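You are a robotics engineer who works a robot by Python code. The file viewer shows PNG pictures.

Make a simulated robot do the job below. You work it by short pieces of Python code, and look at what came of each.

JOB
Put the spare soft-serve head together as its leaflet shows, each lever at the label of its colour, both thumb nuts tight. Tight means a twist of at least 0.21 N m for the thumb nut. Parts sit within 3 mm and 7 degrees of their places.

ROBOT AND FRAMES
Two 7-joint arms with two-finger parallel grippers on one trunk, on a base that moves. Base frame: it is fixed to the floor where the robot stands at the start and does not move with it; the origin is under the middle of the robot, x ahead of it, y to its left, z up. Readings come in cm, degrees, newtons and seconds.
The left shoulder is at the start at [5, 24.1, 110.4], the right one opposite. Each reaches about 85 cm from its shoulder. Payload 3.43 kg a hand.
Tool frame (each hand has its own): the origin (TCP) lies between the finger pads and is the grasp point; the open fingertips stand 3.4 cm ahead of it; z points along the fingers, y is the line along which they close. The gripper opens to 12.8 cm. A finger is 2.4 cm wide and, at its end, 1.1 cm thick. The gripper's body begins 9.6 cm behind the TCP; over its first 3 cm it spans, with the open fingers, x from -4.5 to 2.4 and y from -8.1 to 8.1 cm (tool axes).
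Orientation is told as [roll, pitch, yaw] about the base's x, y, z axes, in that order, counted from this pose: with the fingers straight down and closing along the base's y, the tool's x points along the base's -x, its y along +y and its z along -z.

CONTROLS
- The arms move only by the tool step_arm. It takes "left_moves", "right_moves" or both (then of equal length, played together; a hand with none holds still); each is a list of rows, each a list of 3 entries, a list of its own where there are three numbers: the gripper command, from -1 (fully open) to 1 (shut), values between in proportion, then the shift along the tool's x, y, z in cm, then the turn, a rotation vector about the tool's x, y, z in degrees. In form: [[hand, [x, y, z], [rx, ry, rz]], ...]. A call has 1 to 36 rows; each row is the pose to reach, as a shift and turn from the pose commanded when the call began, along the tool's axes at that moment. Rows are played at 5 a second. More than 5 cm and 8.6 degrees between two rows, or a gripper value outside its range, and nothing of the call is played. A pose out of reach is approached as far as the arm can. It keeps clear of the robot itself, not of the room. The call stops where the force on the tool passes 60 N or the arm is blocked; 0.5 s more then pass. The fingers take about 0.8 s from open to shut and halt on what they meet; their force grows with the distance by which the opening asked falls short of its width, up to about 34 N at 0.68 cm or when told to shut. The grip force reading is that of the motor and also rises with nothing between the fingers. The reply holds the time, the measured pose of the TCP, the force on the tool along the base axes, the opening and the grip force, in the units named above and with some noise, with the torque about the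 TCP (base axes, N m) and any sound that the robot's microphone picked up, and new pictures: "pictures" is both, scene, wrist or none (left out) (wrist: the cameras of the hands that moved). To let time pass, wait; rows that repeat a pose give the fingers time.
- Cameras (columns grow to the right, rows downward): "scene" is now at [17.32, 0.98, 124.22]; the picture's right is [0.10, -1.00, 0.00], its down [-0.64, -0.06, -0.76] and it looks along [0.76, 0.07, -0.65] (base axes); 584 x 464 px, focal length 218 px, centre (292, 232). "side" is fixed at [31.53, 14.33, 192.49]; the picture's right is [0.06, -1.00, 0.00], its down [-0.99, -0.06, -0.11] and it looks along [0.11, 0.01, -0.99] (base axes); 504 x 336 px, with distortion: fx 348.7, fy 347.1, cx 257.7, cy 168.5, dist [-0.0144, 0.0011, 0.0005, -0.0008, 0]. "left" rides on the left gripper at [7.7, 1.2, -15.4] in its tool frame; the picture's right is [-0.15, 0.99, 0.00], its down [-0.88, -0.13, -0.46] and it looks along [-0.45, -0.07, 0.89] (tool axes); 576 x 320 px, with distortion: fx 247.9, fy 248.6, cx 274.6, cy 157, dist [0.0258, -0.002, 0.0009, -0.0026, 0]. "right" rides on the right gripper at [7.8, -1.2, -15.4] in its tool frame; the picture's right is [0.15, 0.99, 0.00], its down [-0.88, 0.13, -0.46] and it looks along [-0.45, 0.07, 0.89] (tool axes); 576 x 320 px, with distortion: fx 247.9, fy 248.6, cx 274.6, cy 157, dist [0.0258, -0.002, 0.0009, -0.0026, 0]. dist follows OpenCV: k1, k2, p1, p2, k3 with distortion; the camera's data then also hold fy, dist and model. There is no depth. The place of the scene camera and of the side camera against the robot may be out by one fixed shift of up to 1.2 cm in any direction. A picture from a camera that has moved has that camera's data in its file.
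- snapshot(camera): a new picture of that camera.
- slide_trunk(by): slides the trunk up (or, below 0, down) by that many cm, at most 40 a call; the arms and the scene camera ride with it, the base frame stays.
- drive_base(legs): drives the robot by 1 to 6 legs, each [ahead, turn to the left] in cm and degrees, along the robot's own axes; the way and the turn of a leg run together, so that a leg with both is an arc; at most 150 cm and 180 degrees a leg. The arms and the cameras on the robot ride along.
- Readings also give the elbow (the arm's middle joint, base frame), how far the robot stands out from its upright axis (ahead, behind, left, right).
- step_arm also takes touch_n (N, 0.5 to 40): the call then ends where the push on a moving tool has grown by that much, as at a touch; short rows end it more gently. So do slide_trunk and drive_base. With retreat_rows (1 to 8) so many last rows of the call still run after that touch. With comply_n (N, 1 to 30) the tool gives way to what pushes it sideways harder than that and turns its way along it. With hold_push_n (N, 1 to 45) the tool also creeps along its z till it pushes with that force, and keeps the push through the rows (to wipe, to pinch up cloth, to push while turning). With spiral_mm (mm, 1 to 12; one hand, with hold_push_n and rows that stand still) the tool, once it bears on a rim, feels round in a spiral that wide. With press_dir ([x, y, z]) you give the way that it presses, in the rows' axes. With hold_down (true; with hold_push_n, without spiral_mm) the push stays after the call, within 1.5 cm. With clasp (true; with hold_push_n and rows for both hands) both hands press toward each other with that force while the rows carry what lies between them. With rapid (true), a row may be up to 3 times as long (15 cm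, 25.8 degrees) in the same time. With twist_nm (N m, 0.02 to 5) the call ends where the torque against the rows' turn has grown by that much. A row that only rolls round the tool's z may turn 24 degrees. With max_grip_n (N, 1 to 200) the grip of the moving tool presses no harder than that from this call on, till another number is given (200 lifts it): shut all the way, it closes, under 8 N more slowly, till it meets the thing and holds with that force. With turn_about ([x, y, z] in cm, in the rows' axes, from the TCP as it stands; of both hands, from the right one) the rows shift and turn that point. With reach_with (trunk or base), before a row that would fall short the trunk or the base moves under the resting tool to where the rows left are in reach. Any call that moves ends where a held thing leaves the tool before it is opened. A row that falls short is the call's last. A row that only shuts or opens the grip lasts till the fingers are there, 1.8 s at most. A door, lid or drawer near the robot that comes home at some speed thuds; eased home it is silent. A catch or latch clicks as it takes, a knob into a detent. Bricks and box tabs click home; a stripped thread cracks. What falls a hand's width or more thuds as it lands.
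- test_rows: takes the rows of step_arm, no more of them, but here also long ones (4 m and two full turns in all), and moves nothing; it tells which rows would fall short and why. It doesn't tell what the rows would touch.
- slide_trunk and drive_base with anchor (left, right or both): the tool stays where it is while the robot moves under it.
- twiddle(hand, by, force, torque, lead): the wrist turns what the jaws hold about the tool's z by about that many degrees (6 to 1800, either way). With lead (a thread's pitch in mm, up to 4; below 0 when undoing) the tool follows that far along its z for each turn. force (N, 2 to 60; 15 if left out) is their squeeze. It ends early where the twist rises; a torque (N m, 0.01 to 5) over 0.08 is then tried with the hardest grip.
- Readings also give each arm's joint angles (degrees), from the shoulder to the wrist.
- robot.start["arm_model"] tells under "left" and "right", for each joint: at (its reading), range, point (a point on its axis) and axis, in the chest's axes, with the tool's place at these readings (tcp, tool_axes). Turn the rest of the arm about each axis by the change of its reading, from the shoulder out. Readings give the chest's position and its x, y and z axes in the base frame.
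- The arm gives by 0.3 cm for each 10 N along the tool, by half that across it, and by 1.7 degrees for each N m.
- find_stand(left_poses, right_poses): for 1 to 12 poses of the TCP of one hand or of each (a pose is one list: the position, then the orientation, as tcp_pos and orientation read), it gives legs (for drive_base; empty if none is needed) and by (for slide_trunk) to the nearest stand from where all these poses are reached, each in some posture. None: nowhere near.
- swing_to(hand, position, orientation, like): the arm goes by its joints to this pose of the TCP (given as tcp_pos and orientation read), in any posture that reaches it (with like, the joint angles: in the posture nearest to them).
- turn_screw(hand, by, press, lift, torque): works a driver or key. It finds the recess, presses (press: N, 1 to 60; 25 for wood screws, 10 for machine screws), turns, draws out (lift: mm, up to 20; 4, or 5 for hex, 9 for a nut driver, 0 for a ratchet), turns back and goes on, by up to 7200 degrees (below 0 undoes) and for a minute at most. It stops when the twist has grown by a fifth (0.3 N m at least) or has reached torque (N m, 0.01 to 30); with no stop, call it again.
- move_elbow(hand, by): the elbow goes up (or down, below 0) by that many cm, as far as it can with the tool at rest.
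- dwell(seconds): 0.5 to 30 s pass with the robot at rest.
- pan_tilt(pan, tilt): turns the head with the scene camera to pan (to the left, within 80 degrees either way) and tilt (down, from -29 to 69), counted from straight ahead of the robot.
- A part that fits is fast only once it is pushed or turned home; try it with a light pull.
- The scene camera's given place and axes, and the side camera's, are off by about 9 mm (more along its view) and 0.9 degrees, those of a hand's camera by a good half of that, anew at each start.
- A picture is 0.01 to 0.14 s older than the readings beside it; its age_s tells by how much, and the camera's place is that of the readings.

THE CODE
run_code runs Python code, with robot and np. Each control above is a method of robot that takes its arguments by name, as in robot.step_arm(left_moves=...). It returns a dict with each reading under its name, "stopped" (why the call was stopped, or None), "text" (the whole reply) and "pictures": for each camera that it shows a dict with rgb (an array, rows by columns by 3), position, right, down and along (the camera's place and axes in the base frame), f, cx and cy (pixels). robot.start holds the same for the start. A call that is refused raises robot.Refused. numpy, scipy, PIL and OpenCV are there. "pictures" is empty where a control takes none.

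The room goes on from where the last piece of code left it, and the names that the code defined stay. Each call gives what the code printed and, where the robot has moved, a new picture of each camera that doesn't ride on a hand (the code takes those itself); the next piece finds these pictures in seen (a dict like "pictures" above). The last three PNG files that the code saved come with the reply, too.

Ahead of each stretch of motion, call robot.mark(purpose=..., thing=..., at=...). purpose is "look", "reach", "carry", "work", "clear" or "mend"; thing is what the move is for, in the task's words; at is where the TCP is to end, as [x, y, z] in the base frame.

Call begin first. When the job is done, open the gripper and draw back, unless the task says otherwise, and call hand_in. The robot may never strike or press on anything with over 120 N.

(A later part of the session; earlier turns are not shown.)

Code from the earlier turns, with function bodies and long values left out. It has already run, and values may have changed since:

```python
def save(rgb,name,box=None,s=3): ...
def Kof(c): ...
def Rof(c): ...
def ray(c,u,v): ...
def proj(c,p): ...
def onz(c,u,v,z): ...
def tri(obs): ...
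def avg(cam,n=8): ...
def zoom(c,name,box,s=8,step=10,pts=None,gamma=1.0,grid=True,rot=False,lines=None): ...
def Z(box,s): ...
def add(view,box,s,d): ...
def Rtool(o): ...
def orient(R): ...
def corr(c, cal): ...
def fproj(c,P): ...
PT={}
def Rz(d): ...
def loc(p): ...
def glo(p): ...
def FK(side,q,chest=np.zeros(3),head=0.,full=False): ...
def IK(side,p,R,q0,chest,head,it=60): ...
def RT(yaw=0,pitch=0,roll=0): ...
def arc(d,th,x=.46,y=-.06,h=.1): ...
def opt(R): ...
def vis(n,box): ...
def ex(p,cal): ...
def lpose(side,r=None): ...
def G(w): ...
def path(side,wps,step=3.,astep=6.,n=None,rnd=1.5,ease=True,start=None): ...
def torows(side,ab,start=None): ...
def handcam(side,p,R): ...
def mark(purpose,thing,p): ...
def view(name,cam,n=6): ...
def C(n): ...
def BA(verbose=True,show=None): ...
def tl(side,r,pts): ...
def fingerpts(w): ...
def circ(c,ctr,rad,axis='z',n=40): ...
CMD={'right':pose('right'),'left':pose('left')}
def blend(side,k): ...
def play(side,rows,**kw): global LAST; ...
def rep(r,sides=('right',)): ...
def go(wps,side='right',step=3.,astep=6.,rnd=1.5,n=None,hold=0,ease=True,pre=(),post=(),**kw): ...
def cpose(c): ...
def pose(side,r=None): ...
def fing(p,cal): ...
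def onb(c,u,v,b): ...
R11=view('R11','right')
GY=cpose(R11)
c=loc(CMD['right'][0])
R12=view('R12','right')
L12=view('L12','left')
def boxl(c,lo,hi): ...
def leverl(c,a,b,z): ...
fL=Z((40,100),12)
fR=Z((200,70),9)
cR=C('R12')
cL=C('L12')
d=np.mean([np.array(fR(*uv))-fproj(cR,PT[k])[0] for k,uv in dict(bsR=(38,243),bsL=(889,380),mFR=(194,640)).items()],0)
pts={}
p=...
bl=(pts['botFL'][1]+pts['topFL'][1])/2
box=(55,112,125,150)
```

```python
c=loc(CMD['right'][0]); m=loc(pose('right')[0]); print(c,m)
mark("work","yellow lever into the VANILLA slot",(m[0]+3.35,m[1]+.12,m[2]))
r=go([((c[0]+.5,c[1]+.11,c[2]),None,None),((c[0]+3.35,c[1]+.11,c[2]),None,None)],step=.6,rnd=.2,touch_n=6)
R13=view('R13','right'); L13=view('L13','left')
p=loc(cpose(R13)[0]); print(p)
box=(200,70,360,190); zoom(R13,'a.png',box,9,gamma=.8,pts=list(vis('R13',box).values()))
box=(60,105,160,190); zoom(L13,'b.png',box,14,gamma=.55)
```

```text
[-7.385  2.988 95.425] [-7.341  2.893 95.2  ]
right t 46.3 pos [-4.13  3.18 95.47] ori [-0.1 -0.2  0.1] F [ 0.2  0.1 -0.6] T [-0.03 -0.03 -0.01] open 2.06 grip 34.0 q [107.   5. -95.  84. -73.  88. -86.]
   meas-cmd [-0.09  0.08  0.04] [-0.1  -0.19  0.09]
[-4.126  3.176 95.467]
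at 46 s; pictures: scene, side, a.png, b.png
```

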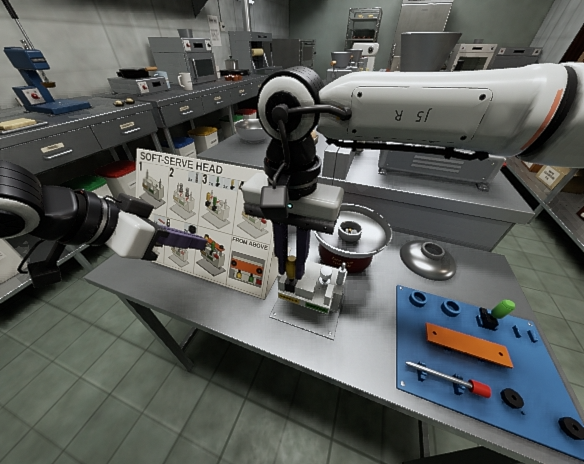

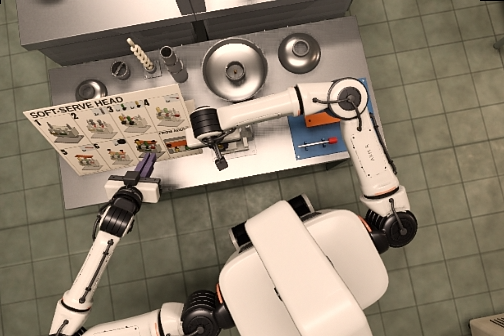

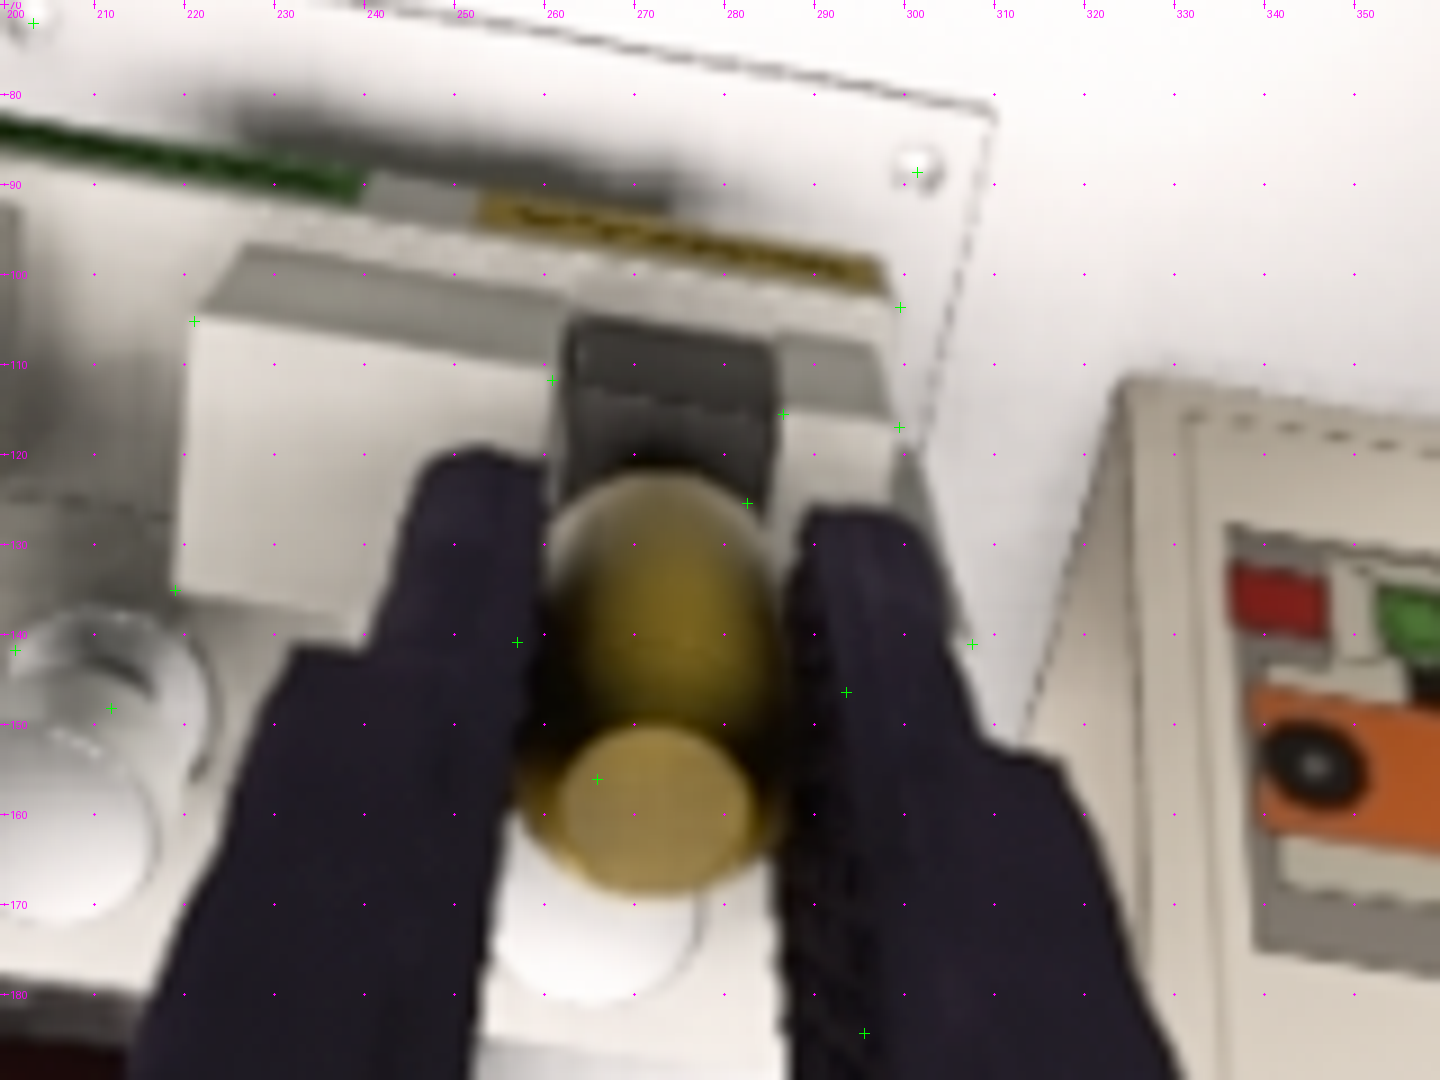

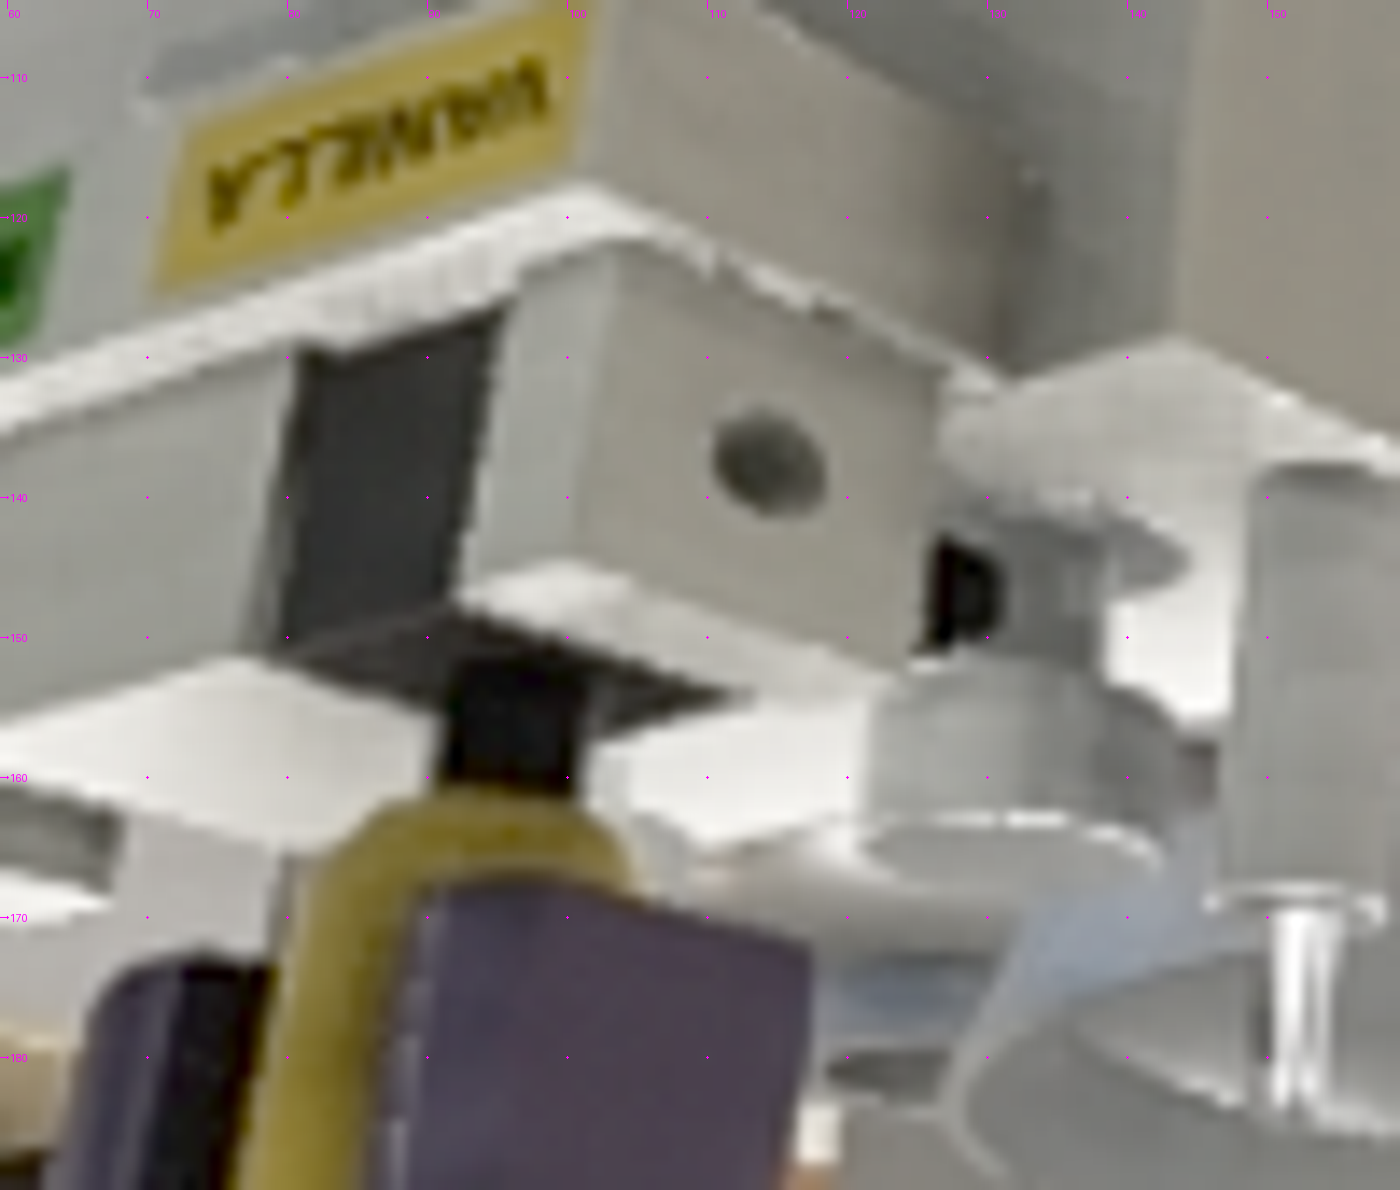

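```python
c=loc(CMD['right'][0]); m=loc(pose('right')[0]); print(c,m)
r=go([((c[0]+.11,c[1]-.05,c[2]-.2),None,None),((c[0]+.11,c[1]-.05,c[2]-.5),None,None)],step=.25,rnd=.05,ease=False,touch_n=4)
R14=view('R14','right'); L14=view('L14','left')
p=loc(cpose(R14)[0]); print(p)
box=(240,90,310,135); zoom(R14,'a.png',box,20,gamma=.8,step=5)
box=(60,105,160,190); zoom(L14,'b.png',box,14,gamma=.55)
```

```text
[-4.058  3.118 95.435] [-4.126  3.176 95.467]
right t 47.7 pos [-3.88  3.08 95.2 ] ori [-0.1 -0.2  0.2] F [-0.4 -0.   0.1] T [ 0.01 -0.02 -0.02] open 2.06 grip 33.8 q [107.   5. -95.  84. -73.  88. -86.]
STOPPED: stopped in row 3 (right hand): the force on the tool changed by as much as was asked; the commanded pose now lies on the row's line, as far along as the tool got {'stopped in row 3 (right hand)': "the force on the tool changed by as much as was asked; the commanded pose now lies on the row's line, as far along as the tool got"}
   meas-cmd [0.07 0.01 0.26] [-0.04 -0.15  0.14]
[-3.876  3.077 95.199]
at 48 s; pictures: scene, side, a.png, b.png
```

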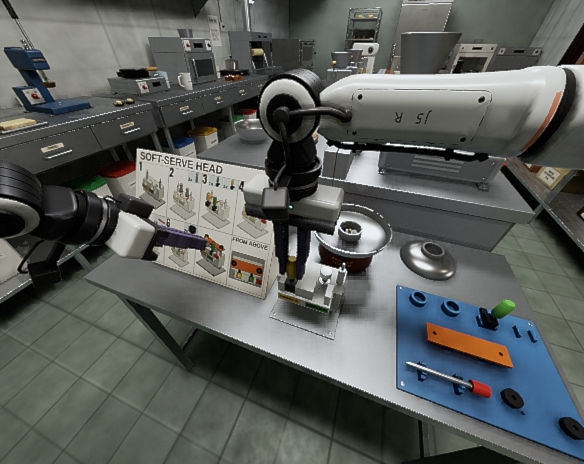

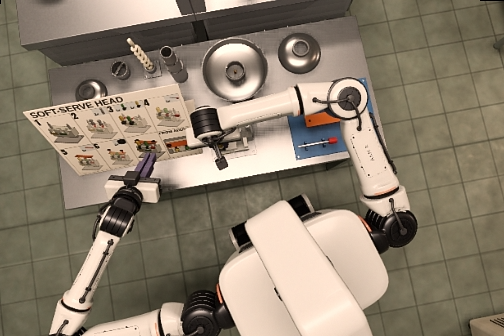

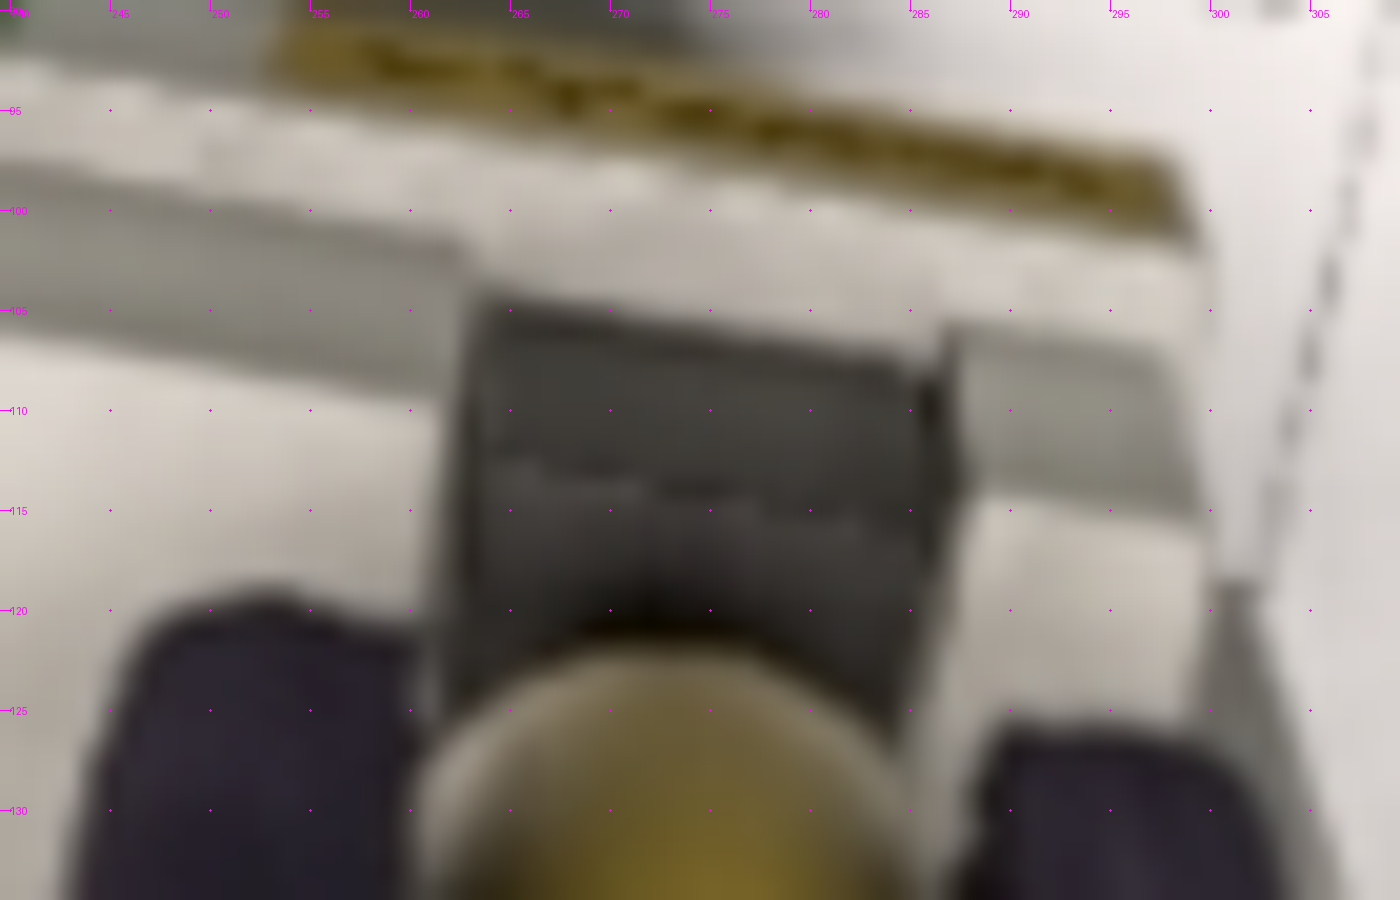

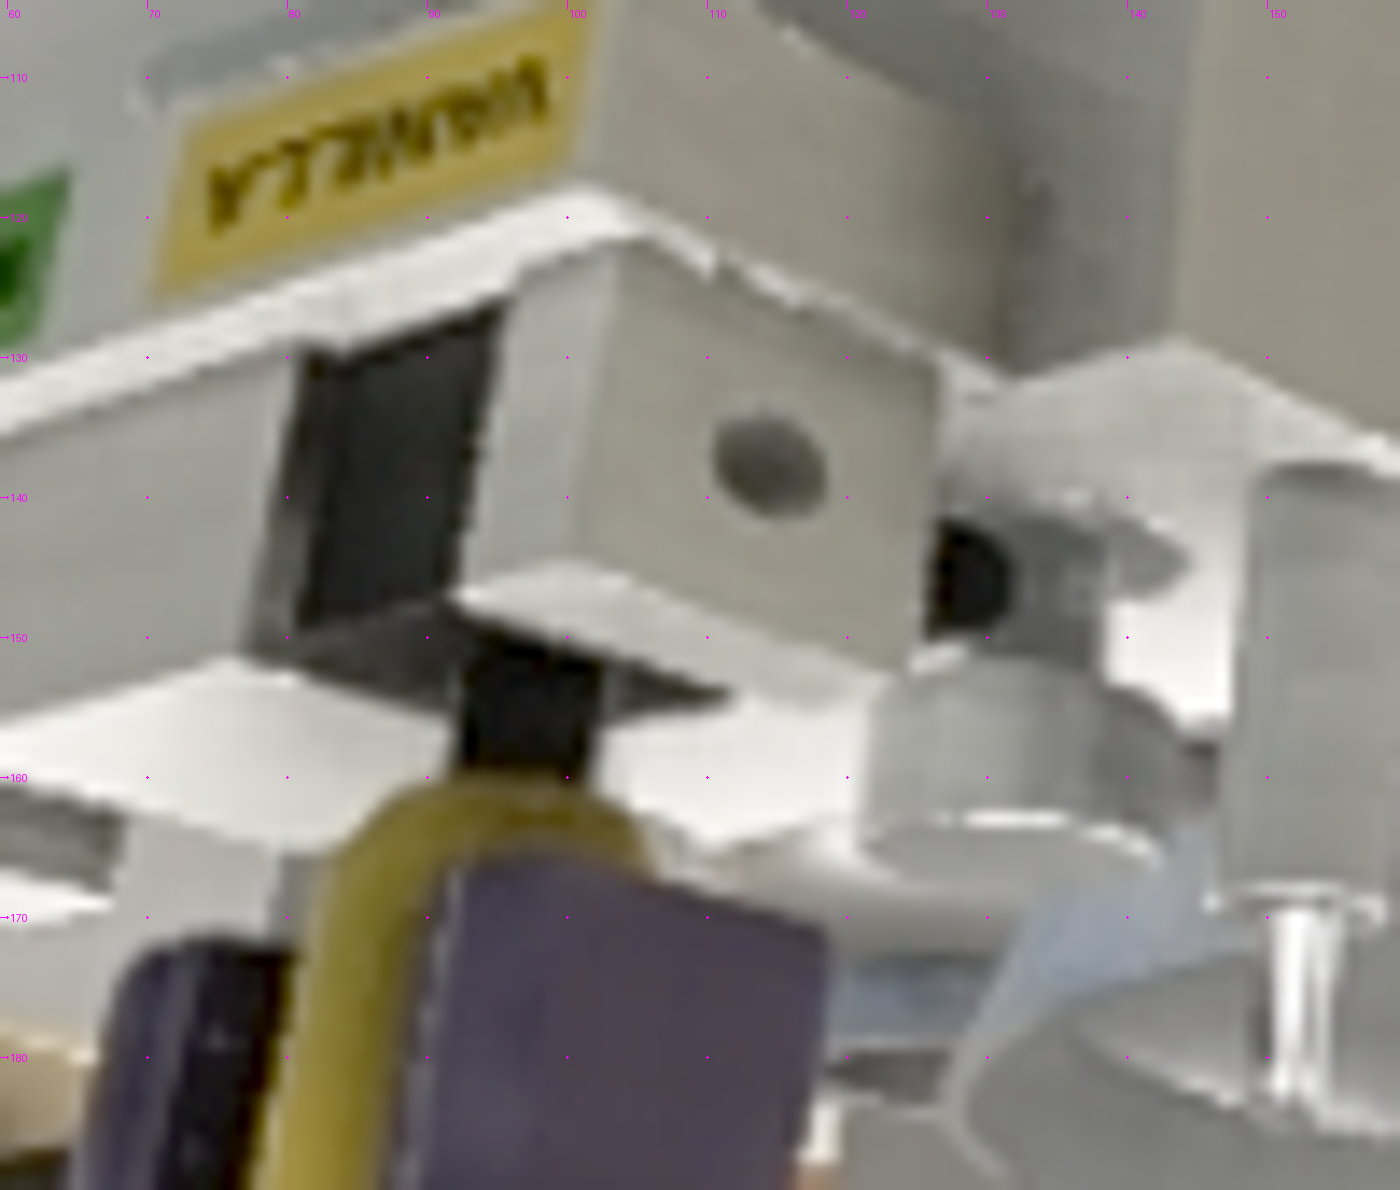

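```python
c=loc(CMD['right'][0])
mark("clear","yellow lever",(c[0],c[1],100.2))
r=go([((c[0],c[1],100.3),None,None)],step=2.2,ease=False,pre=[G(3.0),G(3.0)])
L15=view('L15','left',4)
mark("reach","green lever",(8.98,-38.24,84.95))
r=go([((-2,-6,100.8),RT(0),G(3.6)),((8.98,-38.24,94),RT(0),G(4.0)),((8.98,-38.24,88),RT(0),G(3.8)),((8.98,-38.24,84.85),RT(0),G(3.2))],step=3.2,rnd=2,post=[1.0])
R15=view('R15','right'); GG=cpose(R15); print(loc(GG[0]))
box=(215,60,345,190); zoom(R15,'a.png',box,9,gamma=.6)
box=(60,105,160,220); zoom(L15,'b.png',box,10,gamma=.55,rot=True,grid=False)
```

```text
right t 49.3 pos [ -4.05   3.15 100.32] ori [-0.  -0.3  0.2] F [-0.3 -0.2  0.6] T [-0.02 -0.01 -0.03] open 2.93 grip 0.0 q [111.   4. -92.  81. -69.  93. -88.]
   meas-cmd [-0.17  0.07  0.02] [ 0.07 -0.06  0.  ]
right t 54.2 pos [  8.7  -38.37  84.92] ori [-0.1  0.3  0. ] F [0.  0.  0.8] T [-0.02  0.03  0.  ] open 2.06 grip 34.0 q [  95.   70. -100.  101.  -89.   85. -134.]
   meas-cmd [-0.28 -0.13  0.07] [-0.15  0.3   0.01]
[  8.695 -38.373  84.915]
at 54 s; pictures: scene, side, a.png, b.png
```

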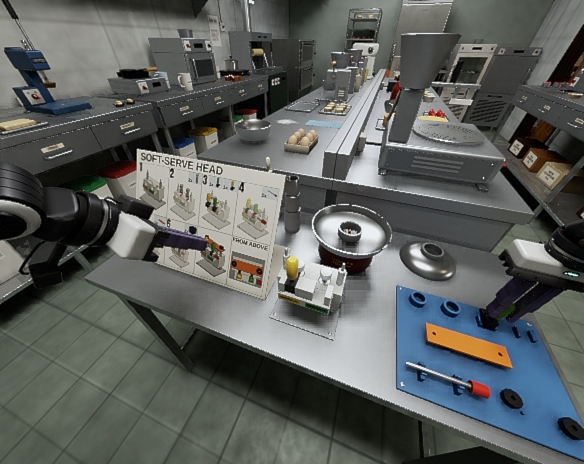

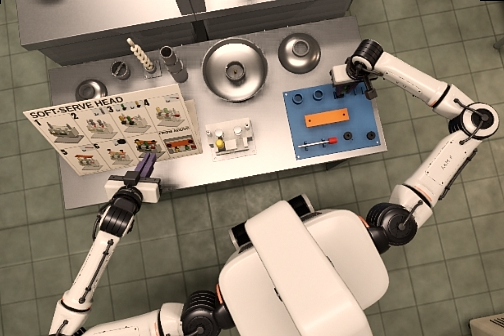

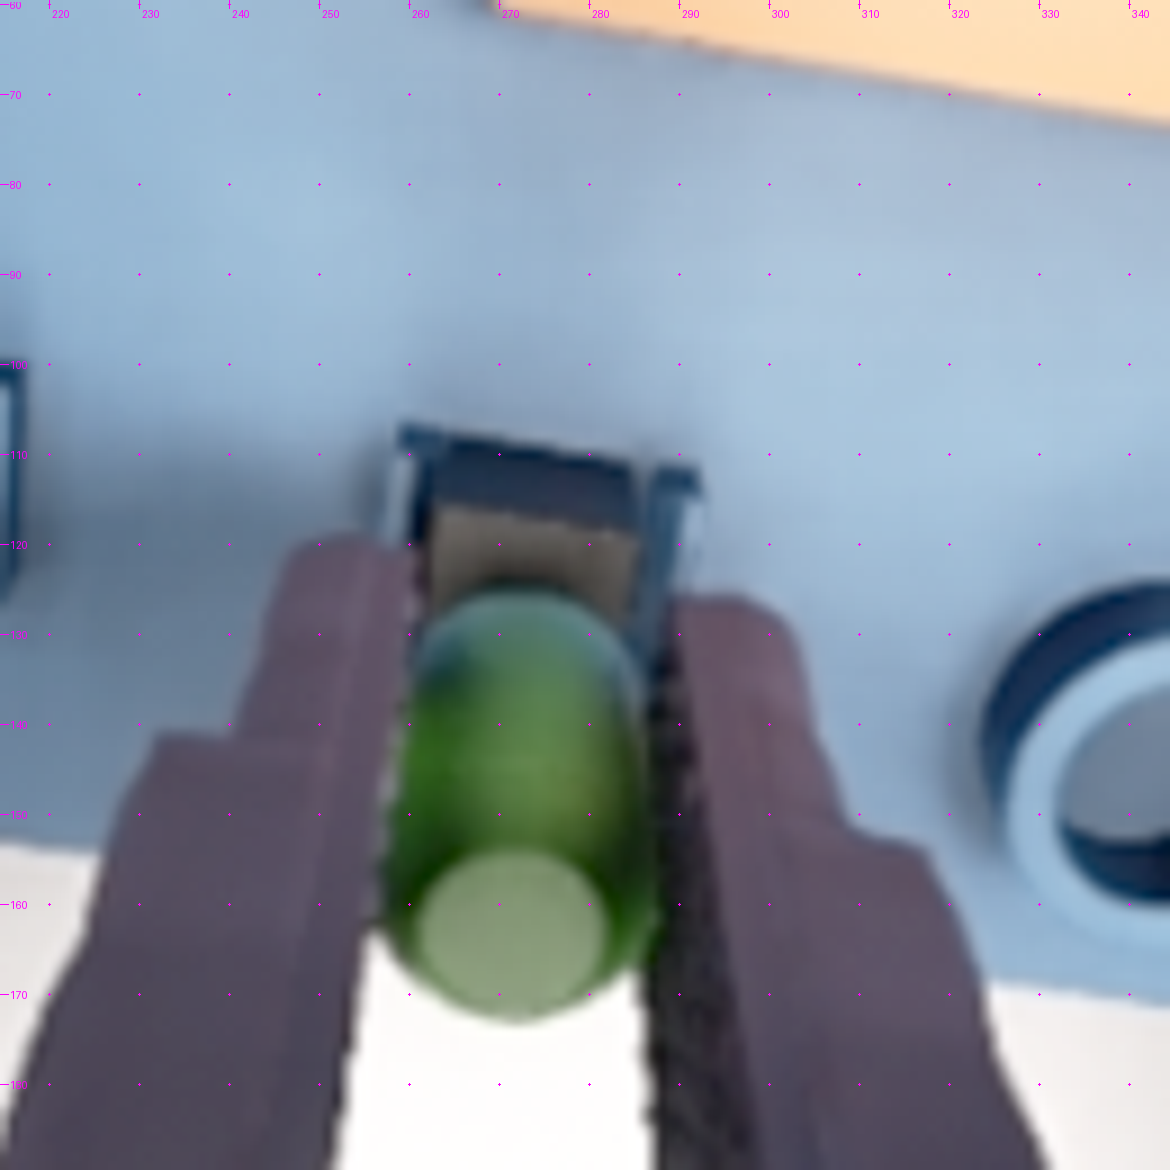

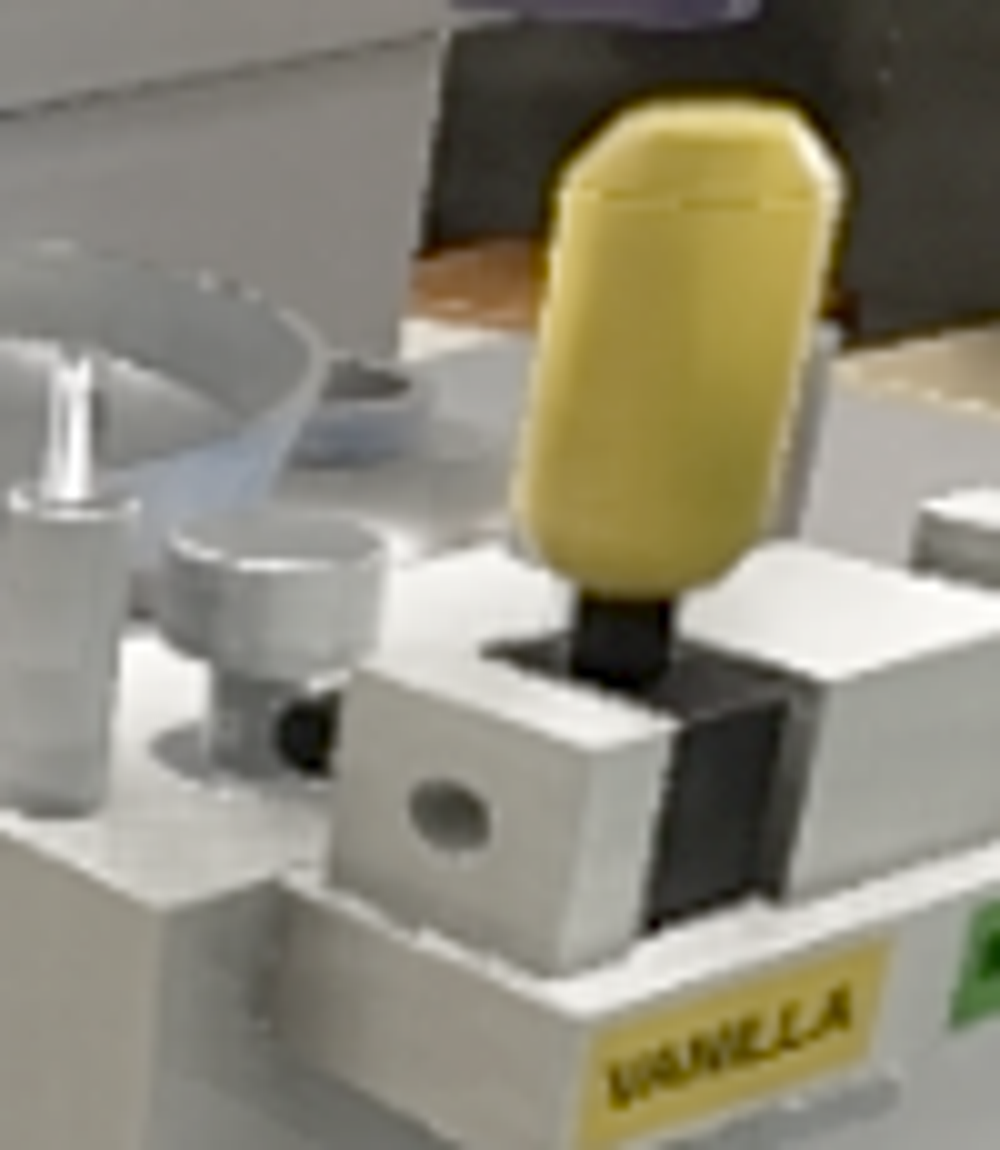

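```python
mark("carry","green lever",(-4.16,-2.52,95.07))
c=loc(CMD['right'][0])
r=go([((c[0],c[1],88.8),RT(0),None),((1.5,-31,93.5),None,None),((-10.2,-13,96.4),None,None),((-10.3,-2.52,95.7),None,None),((-7.6,-2.52,95.45),None,None)],step=3.0,rnd=1.2)
R16=view('R16','right'); L16=view('L16','left')
p=loc(cpose(R16)[0]); print(p)
def leverl(c,a,b,z): return boxl(c,(a-1.17,b-.97,z),(a+1.17,b+.97,z+2.42))+boxl(c,(a+1.17,b-.52,z+.2),(a+3.3,b+.52,z+1.1))
box=(200,70,360,190); zoom(R16,'a.png',box,9,gamma=.8,pts=list(vis('R16',box).values()),lines=leverl(C('R16'),p[0]+.36,p[1]-.03,p[2]-8.02))
box=(0,110,110,200); zoom(L16,'c.png',box,13,gamma=.55,lines=leverl(C('L16'),p[0]+.36,p[1]-.03,p[2]-8.02))
```

```text
right t 58.5 pos [-7.56 -2.45 95.53] ori [ 0.   0.3 -0. ] F [ 0.   0.  -0.5] T [ 0.02 -0.   -0.04] open 2.06 grip 34.2 q [109.  15. -94. 102. -72.  87. -79.]
   meas-cmd [0.04 0.07 0.08] [-0.04  0.3  -0.02]
[-7.558 -2.446 95.531]
at 58 s; pictures: scene, side, a.png, c.png
```

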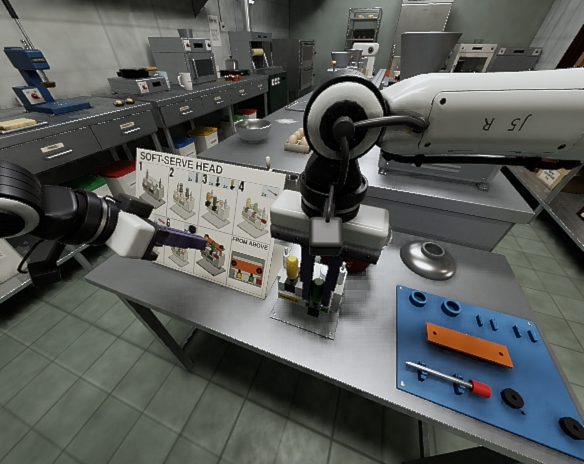

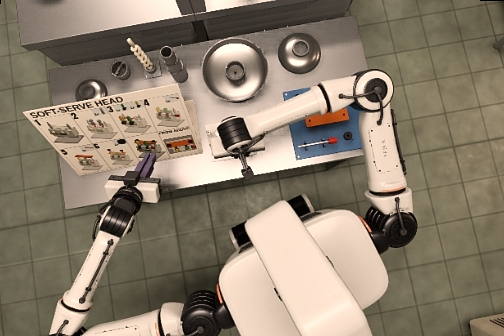

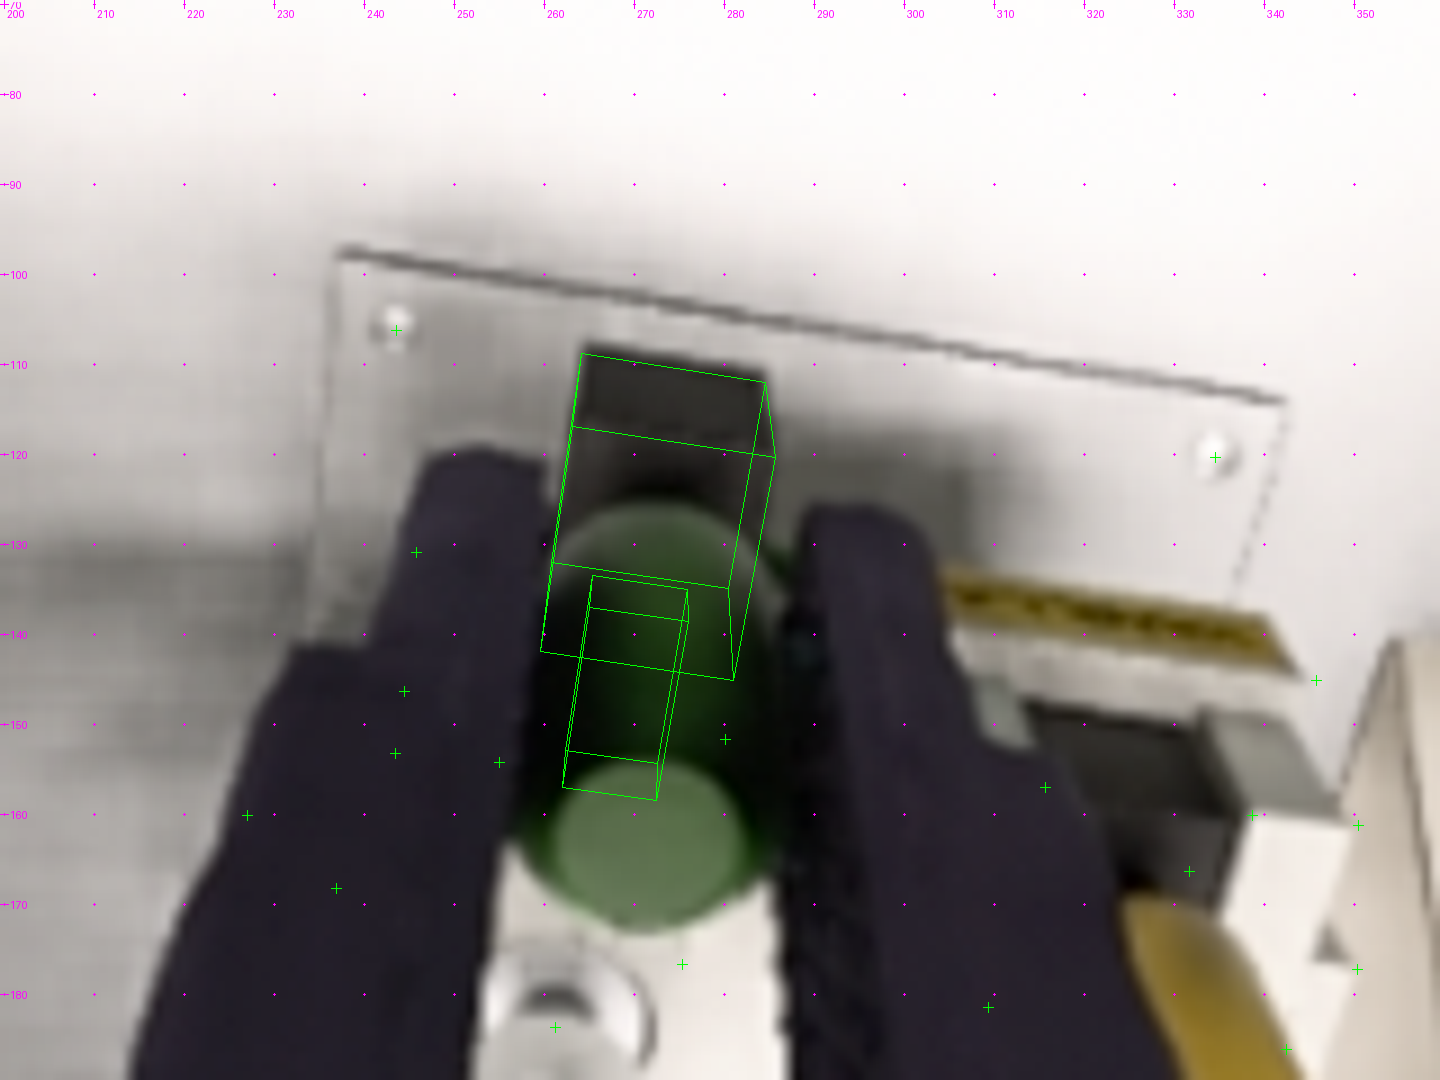

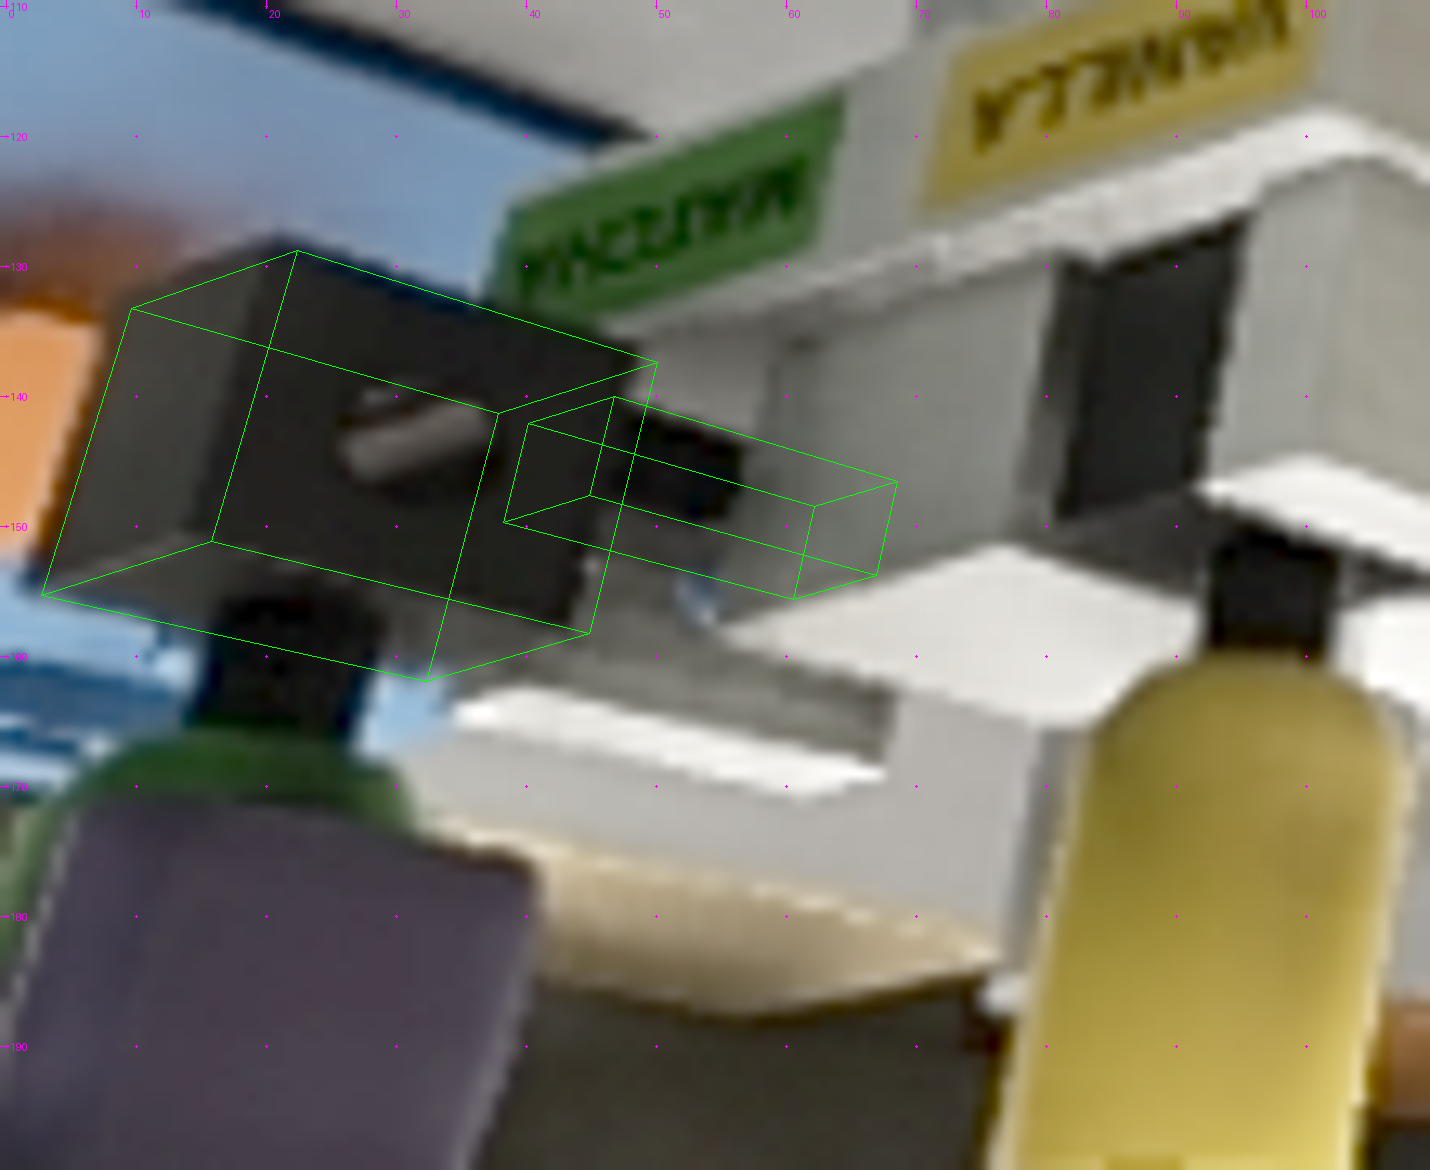

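```python
c=loc(CMD['right'][0]); m=loc(pose('right')[0]); print(c,m)
mark("work","green lever into the MATCHA slot",(-4.16,-2.53,95.07))
r=go([((c[0]+.5,c[1]-.05,c[2]-.15),None,None),((c[0]+3.42,c[1]-.05,c[2]-.15),None,None),((c[0]+3.42,c[1]-.05,c[2]-.55),None,None)],step=.5,rnd=.1,touch_n=4)
R17=view('R17','right'); L17=view('L17','left')
p=loc(cpose(R17)[0]); print(p)
box=(245,90,365,140); zoom(R17,'a.png',box,13,gamma=.8,step=5)
box=(25,110,150,190); zoom(L17,'b.png',box,12,gamma=.55)
```

```text
[-7.59  -2.502 95.47 ] [-7.558 -2.446 95.531]
right t 61.2 pos [-4.24 -2.42 95.16] ori [-0.   0.2  0.1] F [-0.8  0.1 -0.4] T [-0.02  0.    0.03] open 2.06 grip 34.1 q [107.  16. -95.  96. -73.  88. -85.]
STOPPED: stopped in row 10 (right hand): the force on the tool changed by as much as was asked; the commanded pose now lies on the row's line, as far along as the tool got {'stopped in row 10 (right hand)': "the force on the tool changed by as much as was asked; the commanded pose now lies on the row's line, as far along as the tool got"}
   meas-cmd [-0.07  0.13  0.24] [-0.05  0.15  0.11]
[-4.244 -2.424 95.158]
at 61 s; pictures: scene, side, a.png, b.png
```

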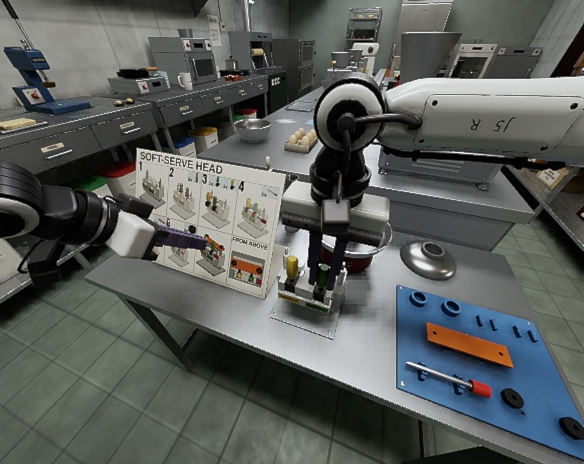

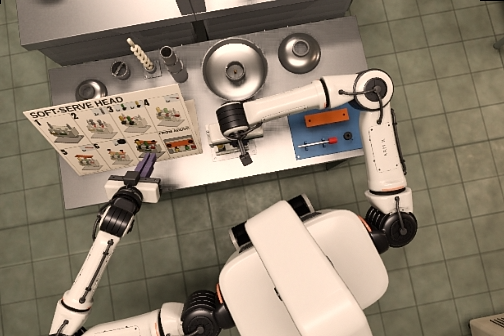

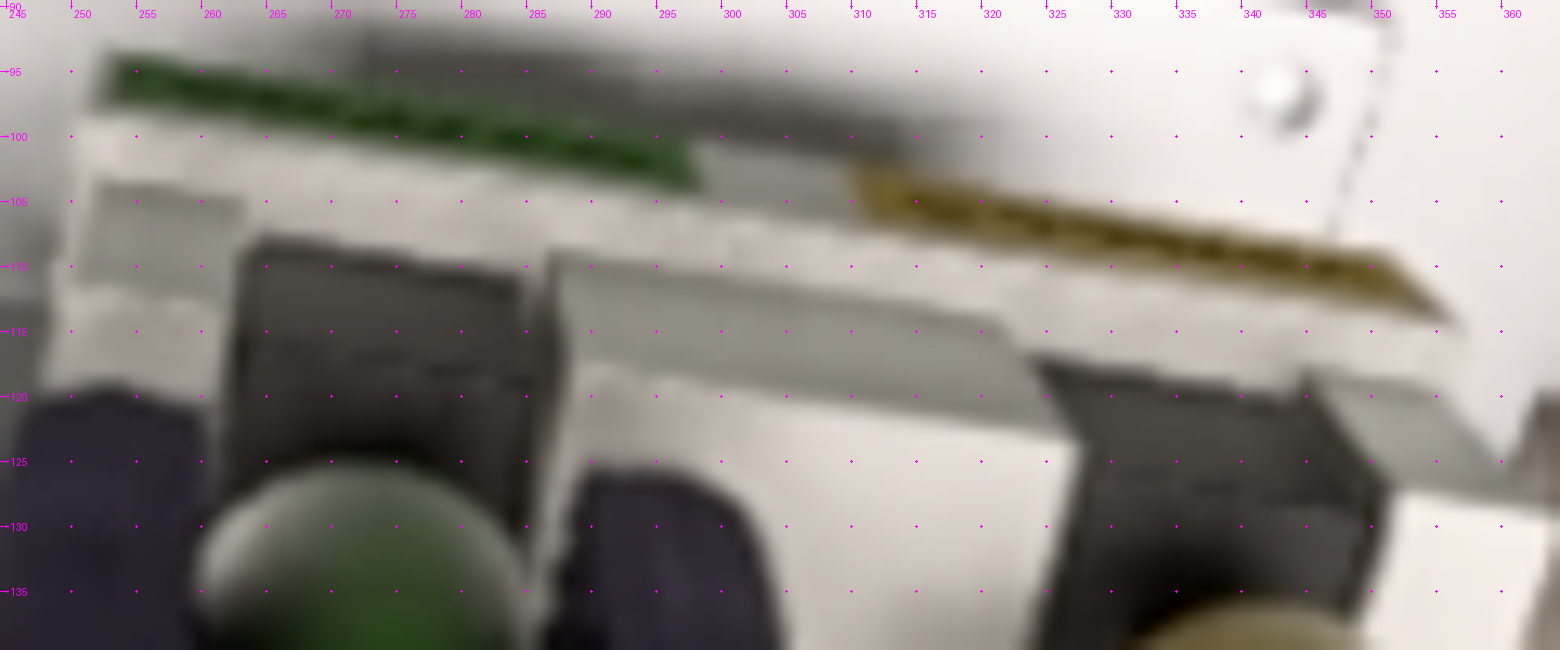

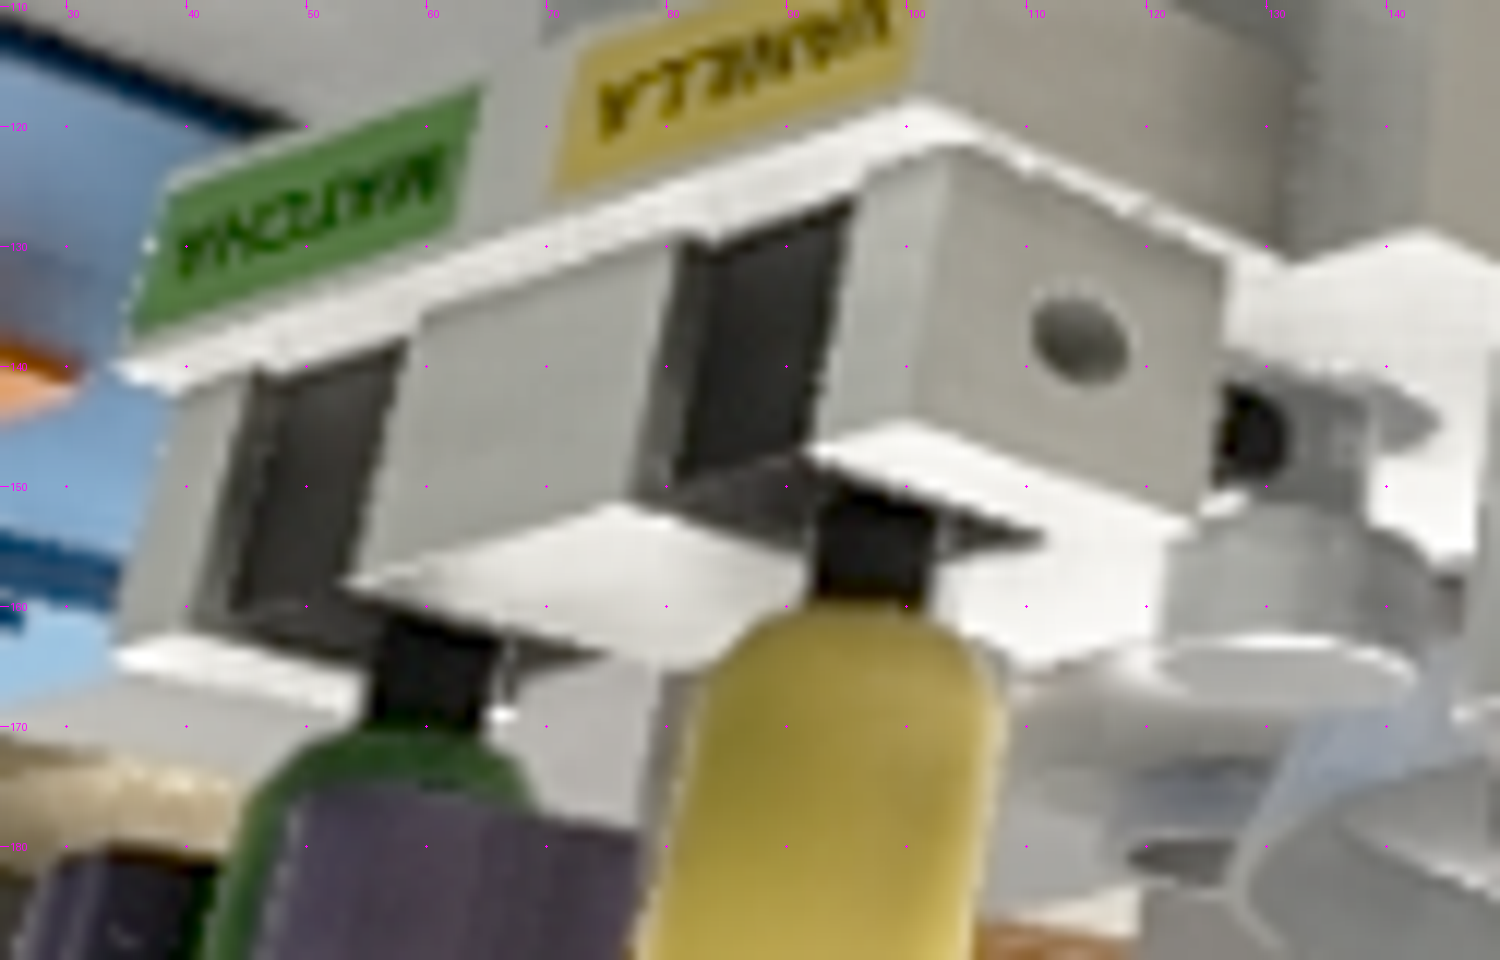

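```python
c=loc(CMD['right'][0]); print(loc(PT['kn']),loc(PT['pin']))
mark("clear","green lever",(c[0],c[1],100.2))
r=go([((c[0],c[1],100.2),None,None)],step=2.2,ease=False,pre=[G(3.0),G(3.0)])
R18=view('R18','right',4)
mark("reach","pin",(-6.5,-33.0,81.2))
wps=[((-4.8,-9,100.3),RT(-16),G(3.4)),((-6.45,-33.0,89),RT(-84),G(4.0)),((-6.45,-33.0,84.8),RT(-90),G(4.0))]
ab=path('right',wps,3.2,7,rnd=2,start=CMD['right']); t=robot.test_rows(right_moves=torows('right',ab,CMD['right'])); print(t['text'])
if 'every row' in t['text']:
    r=go(wps,step=3.2,astep=7,rnd=2)
    R19=view('R19','right')
    box=(170,0,400,230); zoom(R19,'a.png',box,6,gamma=.8,pts=list(vis('R19',box).values()))
    box=(245,70,365,190); zoom(R18,'b.png',box,9,gamma=.8)
```

```text
[ -6.529 -31.386  78.789] [ -6.472 -20.764  78.66 ]
right t 63.1 pos [ -4.17  -2.54 100.19] ori [0.1 0.2 0. ] F [ 0.6 -0.5  0.3] T [ 0.   -0.03  0.01] open 2.95 grip 0.0 q [111.  15. -91.  93. -69.  93. -86.]
   meas-cmd [ 0.07 -0.12 -0.01] [ 0.11 -0.   -0.09]
every row is in reach
right t 67.2 pos [ -6.47 -33.14  84.68] ori [ -0.1  -0.  -90.5] F [-0.3  0.1  0.4] T [ 0.03 -0.01 -0.01] open 4.01 grip 0.0 q [ 104.   78. -110.  136.  -92.   84.  -17.]
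   meas-cmd [-0.02 -0.14 -0.12] [-0.08  0.11 -0.53]
at 67 s; pictures: scene, side, a.png, b.png
```

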